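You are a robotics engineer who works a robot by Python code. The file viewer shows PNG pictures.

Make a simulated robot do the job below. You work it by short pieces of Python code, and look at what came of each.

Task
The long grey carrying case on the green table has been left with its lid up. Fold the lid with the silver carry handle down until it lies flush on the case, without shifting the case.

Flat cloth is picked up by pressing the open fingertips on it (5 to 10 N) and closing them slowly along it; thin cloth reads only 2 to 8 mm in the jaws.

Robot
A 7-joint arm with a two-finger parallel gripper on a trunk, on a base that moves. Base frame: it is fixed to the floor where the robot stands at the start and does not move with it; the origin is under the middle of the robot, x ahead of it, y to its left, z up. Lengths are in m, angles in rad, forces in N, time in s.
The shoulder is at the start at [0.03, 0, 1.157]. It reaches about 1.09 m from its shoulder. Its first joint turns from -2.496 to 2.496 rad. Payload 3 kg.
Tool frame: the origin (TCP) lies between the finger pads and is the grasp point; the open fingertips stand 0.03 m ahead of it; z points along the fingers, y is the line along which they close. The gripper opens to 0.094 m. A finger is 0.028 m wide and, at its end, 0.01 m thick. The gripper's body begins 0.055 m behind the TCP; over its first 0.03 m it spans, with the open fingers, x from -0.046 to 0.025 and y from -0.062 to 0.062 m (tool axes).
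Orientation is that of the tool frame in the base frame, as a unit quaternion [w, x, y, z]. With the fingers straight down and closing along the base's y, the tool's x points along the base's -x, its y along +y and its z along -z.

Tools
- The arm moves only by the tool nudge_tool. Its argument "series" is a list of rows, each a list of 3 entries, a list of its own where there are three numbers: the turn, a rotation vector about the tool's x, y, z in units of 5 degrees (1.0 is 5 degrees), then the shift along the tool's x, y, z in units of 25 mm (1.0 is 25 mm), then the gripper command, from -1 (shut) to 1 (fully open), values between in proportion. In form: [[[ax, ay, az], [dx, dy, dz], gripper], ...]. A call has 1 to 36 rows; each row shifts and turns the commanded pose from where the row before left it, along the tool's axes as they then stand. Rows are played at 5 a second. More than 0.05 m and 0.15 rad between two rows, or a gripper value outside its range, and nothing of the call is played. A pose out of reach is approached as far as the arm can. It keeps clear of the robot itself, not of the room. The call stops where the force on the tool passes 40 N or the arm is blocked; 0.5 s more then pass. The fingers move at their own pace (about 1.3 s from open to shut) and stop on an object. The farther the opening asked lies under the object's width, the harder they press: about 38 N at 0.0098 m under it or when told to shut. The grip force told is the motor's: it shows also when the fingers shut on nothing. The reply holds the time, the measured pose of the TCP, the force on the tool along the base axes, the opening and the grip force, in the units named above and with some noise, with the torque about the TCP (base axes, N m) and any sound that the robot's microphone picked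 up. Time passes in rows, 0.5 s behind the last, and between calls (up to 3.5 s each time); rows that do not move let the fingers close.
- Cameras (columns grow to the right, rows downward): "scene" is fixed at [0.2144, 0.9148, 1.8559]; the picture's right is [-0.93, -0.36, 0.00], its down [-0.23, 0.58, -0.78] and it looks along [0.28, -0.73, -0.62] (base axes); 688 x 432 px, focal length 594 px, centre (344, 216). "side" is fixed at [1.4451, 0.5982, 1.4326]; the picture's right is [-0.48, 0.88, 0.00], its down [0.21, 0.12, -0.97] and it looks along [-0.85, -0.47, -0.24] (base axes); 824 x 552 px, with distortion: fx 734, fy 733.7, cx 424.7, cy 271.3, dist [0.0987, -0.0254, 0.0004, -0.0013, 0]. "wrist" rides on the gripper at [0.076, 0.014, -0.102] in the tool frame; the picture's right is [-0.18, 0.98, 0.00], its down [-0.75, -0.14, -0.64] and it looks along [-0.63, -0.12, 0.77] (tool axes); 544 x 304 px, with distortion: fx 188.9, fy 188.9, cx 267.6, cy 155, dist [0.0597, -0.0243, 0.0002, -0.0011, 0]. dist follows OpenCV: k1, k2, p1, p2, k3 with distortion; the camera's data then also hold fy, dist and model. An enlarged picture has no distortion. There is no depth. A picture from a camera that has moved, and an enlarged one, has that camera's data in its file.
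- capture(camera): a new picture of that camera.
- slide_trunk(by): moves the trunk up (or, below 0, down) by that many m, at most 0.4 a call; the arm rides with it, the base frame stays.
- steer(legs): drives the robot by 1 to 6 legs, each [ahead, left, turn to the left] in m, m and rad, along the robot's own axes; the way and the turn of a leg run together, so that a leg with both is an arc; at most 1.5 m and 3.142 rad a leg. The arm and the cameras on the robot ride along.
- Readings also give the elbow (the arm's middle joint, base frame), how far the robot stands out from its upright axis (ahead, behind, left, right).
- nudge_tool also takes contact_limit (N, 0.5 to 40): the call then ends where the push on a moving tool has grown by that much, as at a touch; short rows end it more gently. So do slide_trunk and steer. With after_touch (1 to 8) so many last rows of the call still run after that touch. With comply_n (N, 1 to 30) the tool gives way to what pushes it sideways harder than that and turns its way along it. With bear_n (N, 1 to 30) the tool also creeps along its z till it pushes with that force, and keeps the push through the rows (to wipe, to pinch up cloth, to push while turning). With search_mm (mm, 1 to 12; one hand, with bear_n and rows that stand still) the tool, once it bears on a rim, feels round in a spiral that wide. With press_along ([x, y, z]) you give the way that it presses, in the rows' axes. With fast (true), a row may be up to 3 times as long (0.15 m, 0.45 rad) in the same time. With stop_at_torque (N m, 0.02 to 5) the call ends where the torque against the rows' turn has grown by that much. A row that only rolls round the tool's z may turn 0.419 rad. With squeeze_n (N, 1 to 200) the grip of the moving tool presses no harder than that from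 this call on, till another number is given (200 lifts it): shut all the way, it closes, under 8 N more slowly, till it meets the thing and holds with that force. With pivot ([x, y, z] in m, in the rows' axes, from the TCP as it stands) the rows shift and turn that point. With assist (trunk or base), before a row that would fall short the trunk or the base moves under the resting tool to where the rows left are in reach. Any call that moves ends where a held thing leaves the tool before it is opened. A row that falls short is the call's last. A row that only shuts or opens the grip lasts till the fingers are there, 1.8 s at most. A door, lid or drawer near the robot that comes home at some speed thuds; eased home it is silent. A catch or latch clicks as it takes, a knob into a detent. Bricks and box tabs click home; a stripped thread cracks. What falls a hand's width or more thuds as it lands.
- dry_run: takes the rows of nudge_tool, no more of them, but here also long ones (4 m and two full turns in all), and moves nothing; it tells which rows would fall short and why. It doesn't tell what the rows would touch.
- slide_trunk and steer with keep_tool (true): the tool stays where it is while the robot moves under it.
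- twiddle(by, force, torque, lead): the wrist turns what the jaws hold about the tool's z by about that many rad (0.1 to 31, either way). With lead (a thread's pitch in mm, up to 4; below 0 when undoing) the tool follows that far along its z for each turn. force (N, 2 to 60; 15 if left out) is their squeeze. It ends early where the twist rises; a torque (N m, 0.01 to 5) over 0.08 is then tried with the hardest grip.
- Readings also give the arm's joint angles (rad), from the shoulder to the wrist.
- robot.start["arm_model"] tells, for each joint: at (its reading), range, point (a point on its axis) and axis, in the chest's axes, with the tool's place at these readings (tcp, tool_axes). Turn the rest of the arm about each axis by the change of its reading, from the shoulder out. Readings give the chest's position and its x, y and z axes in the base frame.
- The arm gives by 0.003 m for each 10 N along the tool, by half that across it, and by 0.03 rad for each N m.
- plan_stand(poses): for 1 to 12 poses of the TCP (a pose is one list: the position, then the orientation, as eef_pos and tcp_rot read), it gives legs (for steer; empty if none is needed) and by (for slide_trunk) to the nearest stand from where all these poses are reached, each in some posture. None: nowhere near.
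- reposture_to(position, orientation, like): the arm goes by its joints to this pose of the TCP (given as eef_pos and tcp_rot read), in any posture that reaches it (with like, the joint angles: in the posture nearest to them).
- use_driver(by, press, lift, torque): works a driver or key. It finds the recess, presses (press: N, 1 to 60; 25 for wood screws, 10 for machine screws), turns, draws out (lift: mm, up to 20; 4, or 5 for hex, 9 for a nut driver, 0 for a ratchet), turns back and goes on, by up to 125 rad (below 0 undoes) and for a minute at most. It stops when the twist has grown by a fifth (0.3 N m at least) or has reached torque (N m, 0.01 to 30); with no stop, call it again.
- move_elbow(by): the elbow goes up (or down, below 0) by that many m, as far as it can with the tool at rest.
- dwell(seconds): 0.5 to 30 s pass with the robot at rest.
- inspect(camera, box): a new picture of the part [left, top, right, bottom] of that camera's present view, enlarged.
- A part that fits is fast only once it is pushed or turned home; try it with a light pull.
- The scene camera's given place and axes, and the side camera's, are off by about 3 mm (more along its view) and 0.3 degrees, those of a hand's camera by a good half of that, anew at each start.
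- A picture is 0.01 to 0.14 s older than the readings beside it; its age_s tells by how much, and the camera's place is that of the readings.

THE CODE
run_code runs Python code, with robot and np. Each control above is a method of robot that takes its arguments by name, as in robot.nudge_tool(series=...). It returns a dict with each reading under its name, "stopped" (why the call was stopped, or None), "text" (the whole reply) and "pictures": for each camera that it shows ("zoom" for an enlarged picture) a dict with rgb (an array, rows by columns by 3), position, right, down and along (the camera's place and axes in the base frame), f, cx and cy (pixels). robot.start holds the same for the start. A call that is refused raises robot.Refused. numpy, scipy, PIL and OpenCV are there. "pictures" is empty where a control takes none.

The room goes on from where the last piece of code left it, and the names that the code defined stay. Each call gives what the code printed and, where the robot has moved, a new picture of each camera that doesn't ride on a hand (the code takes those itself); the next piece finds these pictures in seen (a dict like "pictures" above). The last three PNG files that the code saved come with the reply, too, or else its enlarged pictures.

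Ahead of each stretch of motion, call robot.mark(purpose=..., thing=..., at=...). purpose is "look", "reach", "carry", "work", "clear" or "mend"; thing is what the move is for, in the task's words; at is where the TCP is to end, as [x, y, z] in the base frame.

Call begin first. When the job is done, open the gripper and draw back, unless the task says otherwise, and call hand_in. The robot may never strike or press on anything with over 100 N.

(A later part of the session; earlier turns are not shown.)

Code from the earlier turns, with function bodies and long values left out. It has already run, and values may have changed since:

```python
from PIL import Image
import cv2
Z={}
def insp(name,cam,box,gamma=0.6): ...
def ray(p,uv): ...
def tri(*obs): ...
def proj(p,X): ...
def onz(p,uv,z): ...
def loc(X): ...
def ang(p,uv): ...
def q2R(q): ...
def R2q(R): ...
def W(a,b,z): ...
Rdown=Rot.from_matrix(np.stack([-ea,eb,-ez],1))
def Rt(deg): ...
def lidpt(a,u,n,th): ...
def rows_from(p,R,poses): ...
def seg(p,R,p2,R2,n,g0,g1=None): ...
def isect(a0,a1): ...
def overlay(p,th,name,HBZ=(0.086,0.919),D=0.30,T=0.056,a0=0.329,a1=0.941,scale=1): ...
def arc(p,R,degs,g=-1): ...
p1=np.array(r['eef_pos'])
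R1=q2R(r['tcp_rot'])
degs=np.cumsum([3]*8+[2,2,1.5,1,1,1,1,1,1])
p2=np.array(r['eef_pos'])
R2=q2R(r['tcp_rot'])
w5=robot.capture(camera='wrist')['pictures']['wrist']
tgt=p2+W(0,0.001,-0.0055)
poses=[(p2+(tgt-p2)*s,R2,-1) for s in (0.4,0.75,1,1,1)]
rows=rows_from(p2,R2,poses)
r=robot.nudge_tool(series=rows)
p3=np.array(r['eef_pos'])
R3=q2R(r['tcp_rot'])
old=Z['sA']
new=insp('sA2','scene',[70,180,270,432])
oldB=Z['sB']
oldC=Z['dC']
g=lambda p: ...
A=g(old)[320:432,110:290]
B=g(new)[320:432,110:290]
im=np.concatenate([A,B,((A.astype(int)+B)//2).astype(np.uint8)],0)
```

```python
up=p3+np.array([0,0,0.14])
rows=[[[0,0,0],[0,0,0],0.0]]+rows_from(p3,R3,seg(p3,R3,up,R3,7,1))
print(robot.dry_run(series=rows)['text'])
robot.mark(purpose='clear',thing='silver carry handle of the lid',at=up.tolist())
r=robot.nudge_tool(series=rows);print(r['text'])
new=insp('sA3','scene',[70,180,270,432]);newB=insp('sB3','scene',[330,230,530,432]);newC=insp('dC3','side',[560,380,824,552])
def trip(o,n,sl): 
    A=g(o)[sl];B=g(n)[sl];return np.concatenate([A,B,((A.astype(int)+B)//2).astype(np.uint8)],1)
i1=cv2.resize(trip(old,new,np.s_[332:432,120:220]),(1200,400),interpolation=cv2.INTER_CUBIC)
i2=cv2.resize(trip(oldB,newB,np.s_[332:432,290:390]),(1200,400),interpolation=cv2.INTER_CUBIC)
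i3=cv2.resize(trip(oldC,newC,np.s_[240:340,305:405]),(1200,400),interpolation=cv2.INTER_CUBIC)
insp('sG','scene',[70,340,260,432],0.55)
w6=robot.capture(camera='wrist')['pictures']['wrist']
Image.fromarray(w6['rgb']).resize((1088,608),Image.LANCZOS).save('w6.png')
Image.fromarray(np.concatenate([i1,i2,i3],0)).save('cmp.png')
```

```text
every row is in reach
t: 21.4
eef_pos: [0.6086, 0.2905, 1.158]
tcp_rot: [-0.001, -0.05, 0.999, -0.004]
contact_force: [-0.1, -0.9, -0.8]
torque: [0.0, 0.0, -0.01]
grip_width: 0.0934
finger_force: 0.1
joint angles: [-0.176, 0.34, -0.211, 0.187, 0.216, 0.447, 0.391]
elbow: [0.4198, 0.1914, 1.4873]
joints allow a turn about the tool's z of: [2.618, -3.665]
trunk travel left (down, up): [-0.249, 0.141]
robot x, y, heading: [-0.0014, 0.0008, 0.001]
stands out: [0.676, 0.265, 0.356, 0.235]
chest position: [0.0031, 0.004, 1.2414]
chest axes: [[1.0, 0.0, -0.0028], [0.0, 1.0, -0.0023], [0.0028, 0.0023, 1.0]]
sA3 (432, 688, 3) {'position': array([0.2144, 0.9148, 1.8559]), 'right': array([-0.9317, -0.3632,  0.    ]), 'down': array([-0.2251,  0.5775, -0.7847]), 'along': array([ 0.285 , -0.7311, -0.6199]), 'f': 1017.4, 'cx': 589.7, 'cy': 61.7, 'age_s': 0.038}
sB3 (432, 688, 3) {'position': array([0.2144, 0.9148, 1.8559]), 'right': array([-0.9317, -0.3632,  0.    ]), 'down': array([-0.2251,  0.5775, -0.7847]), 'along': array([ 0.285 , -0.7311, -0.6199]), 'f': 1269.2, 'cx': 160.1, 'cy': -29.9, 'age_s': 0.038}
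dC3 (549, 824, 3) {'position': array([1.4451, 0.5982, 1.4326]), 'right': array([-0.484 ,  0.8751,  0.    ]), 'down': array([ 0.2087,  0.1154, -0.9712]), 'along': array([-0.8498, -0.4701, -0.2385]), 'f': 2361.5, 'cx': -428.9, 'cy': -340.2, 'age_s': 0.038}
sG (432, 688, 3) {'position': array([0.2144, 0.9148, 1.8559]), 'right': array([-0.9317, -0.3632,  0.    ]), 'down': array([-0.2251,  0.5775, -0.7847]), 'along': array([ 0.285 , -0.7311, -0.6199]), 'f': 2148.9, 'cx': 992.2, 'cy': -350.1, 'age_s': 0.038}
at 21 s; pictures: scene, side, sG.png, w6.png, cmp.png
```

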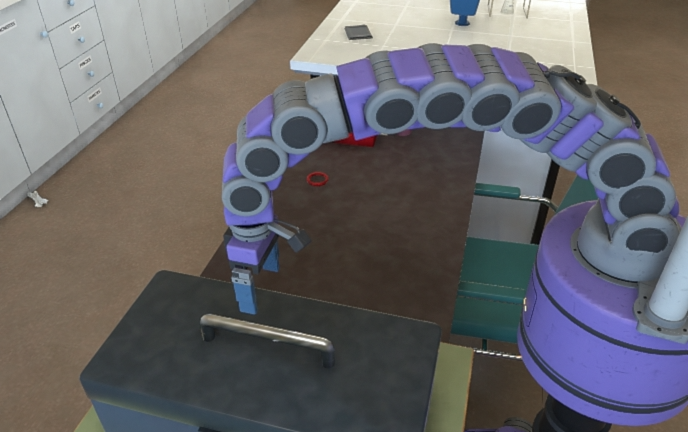

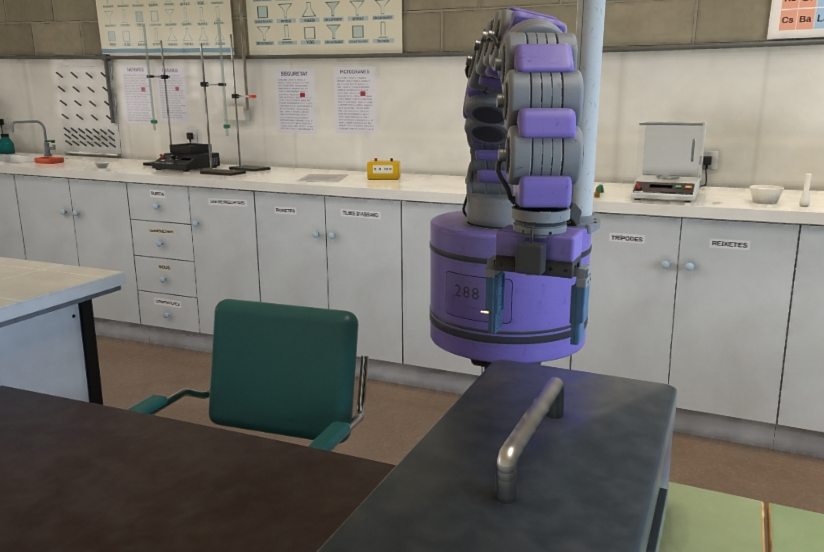

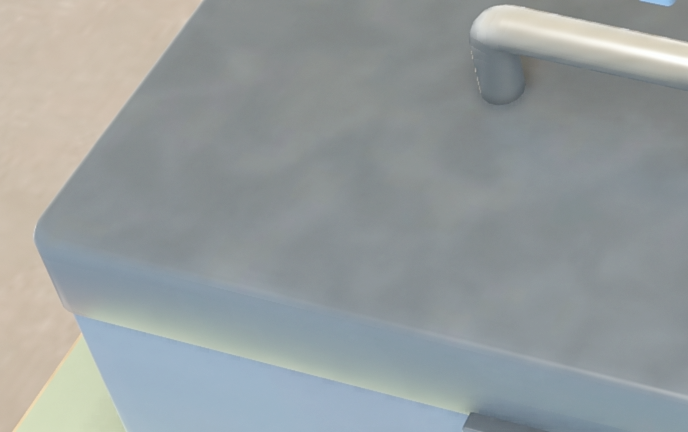

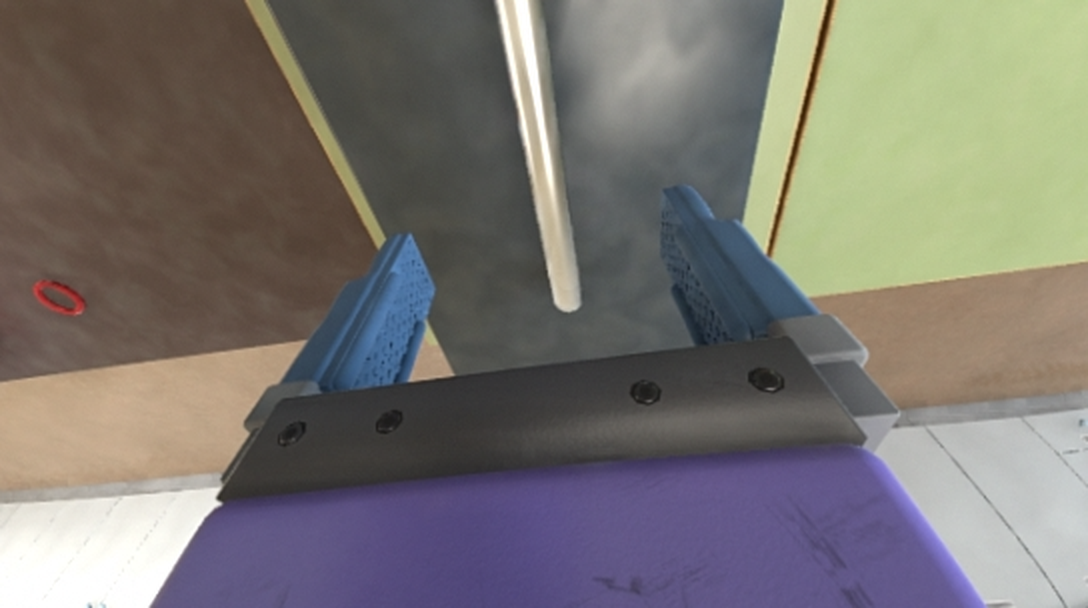

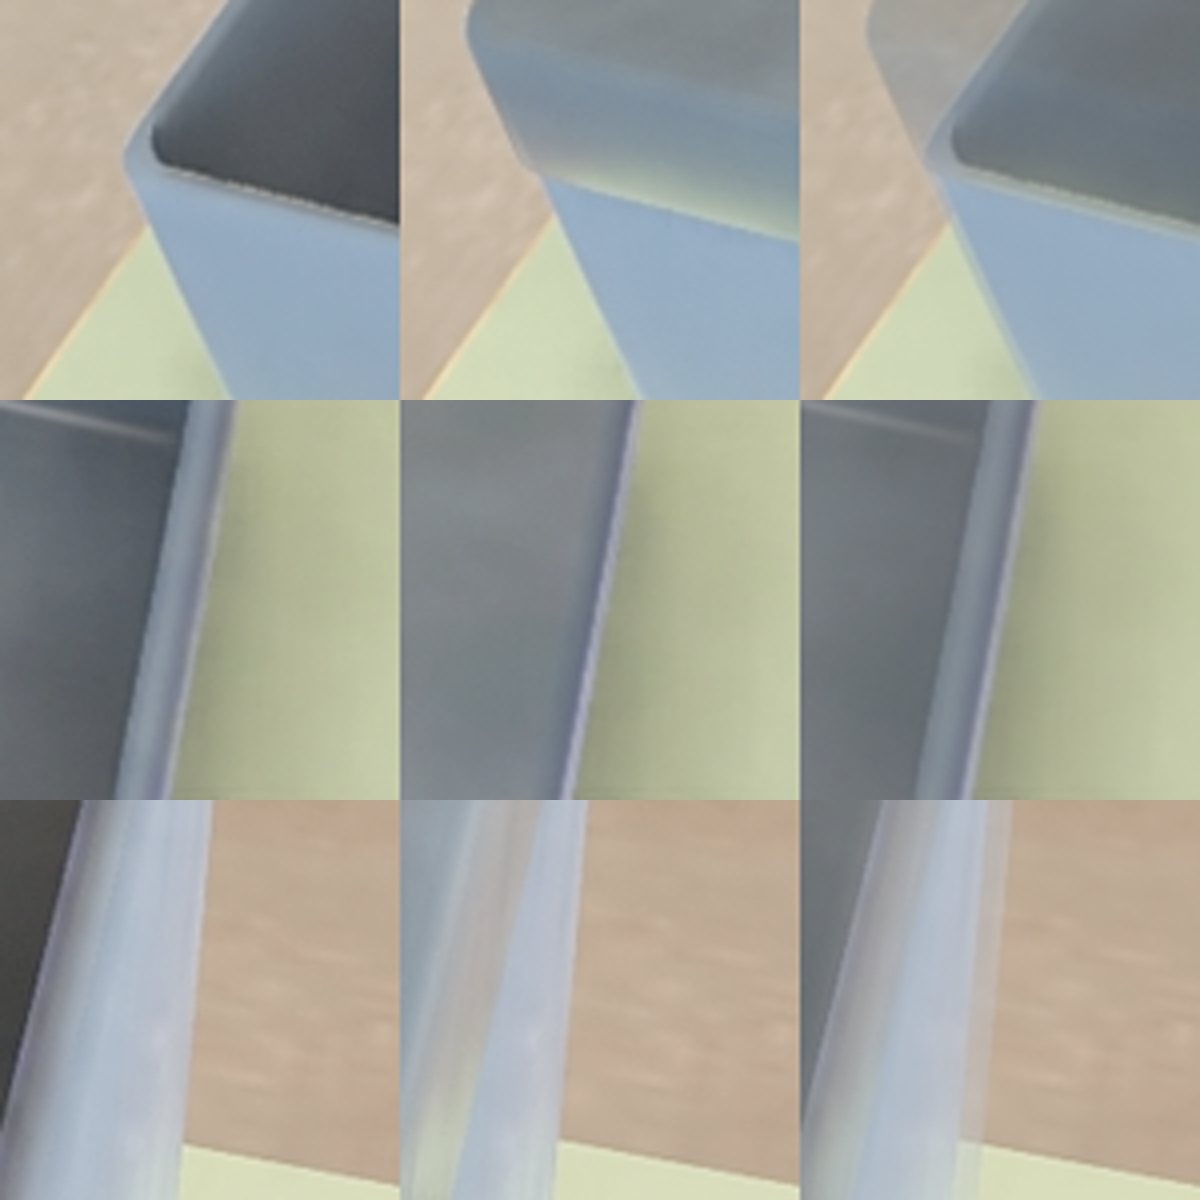

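Request:
hand_in()

```text
Handed in.
```

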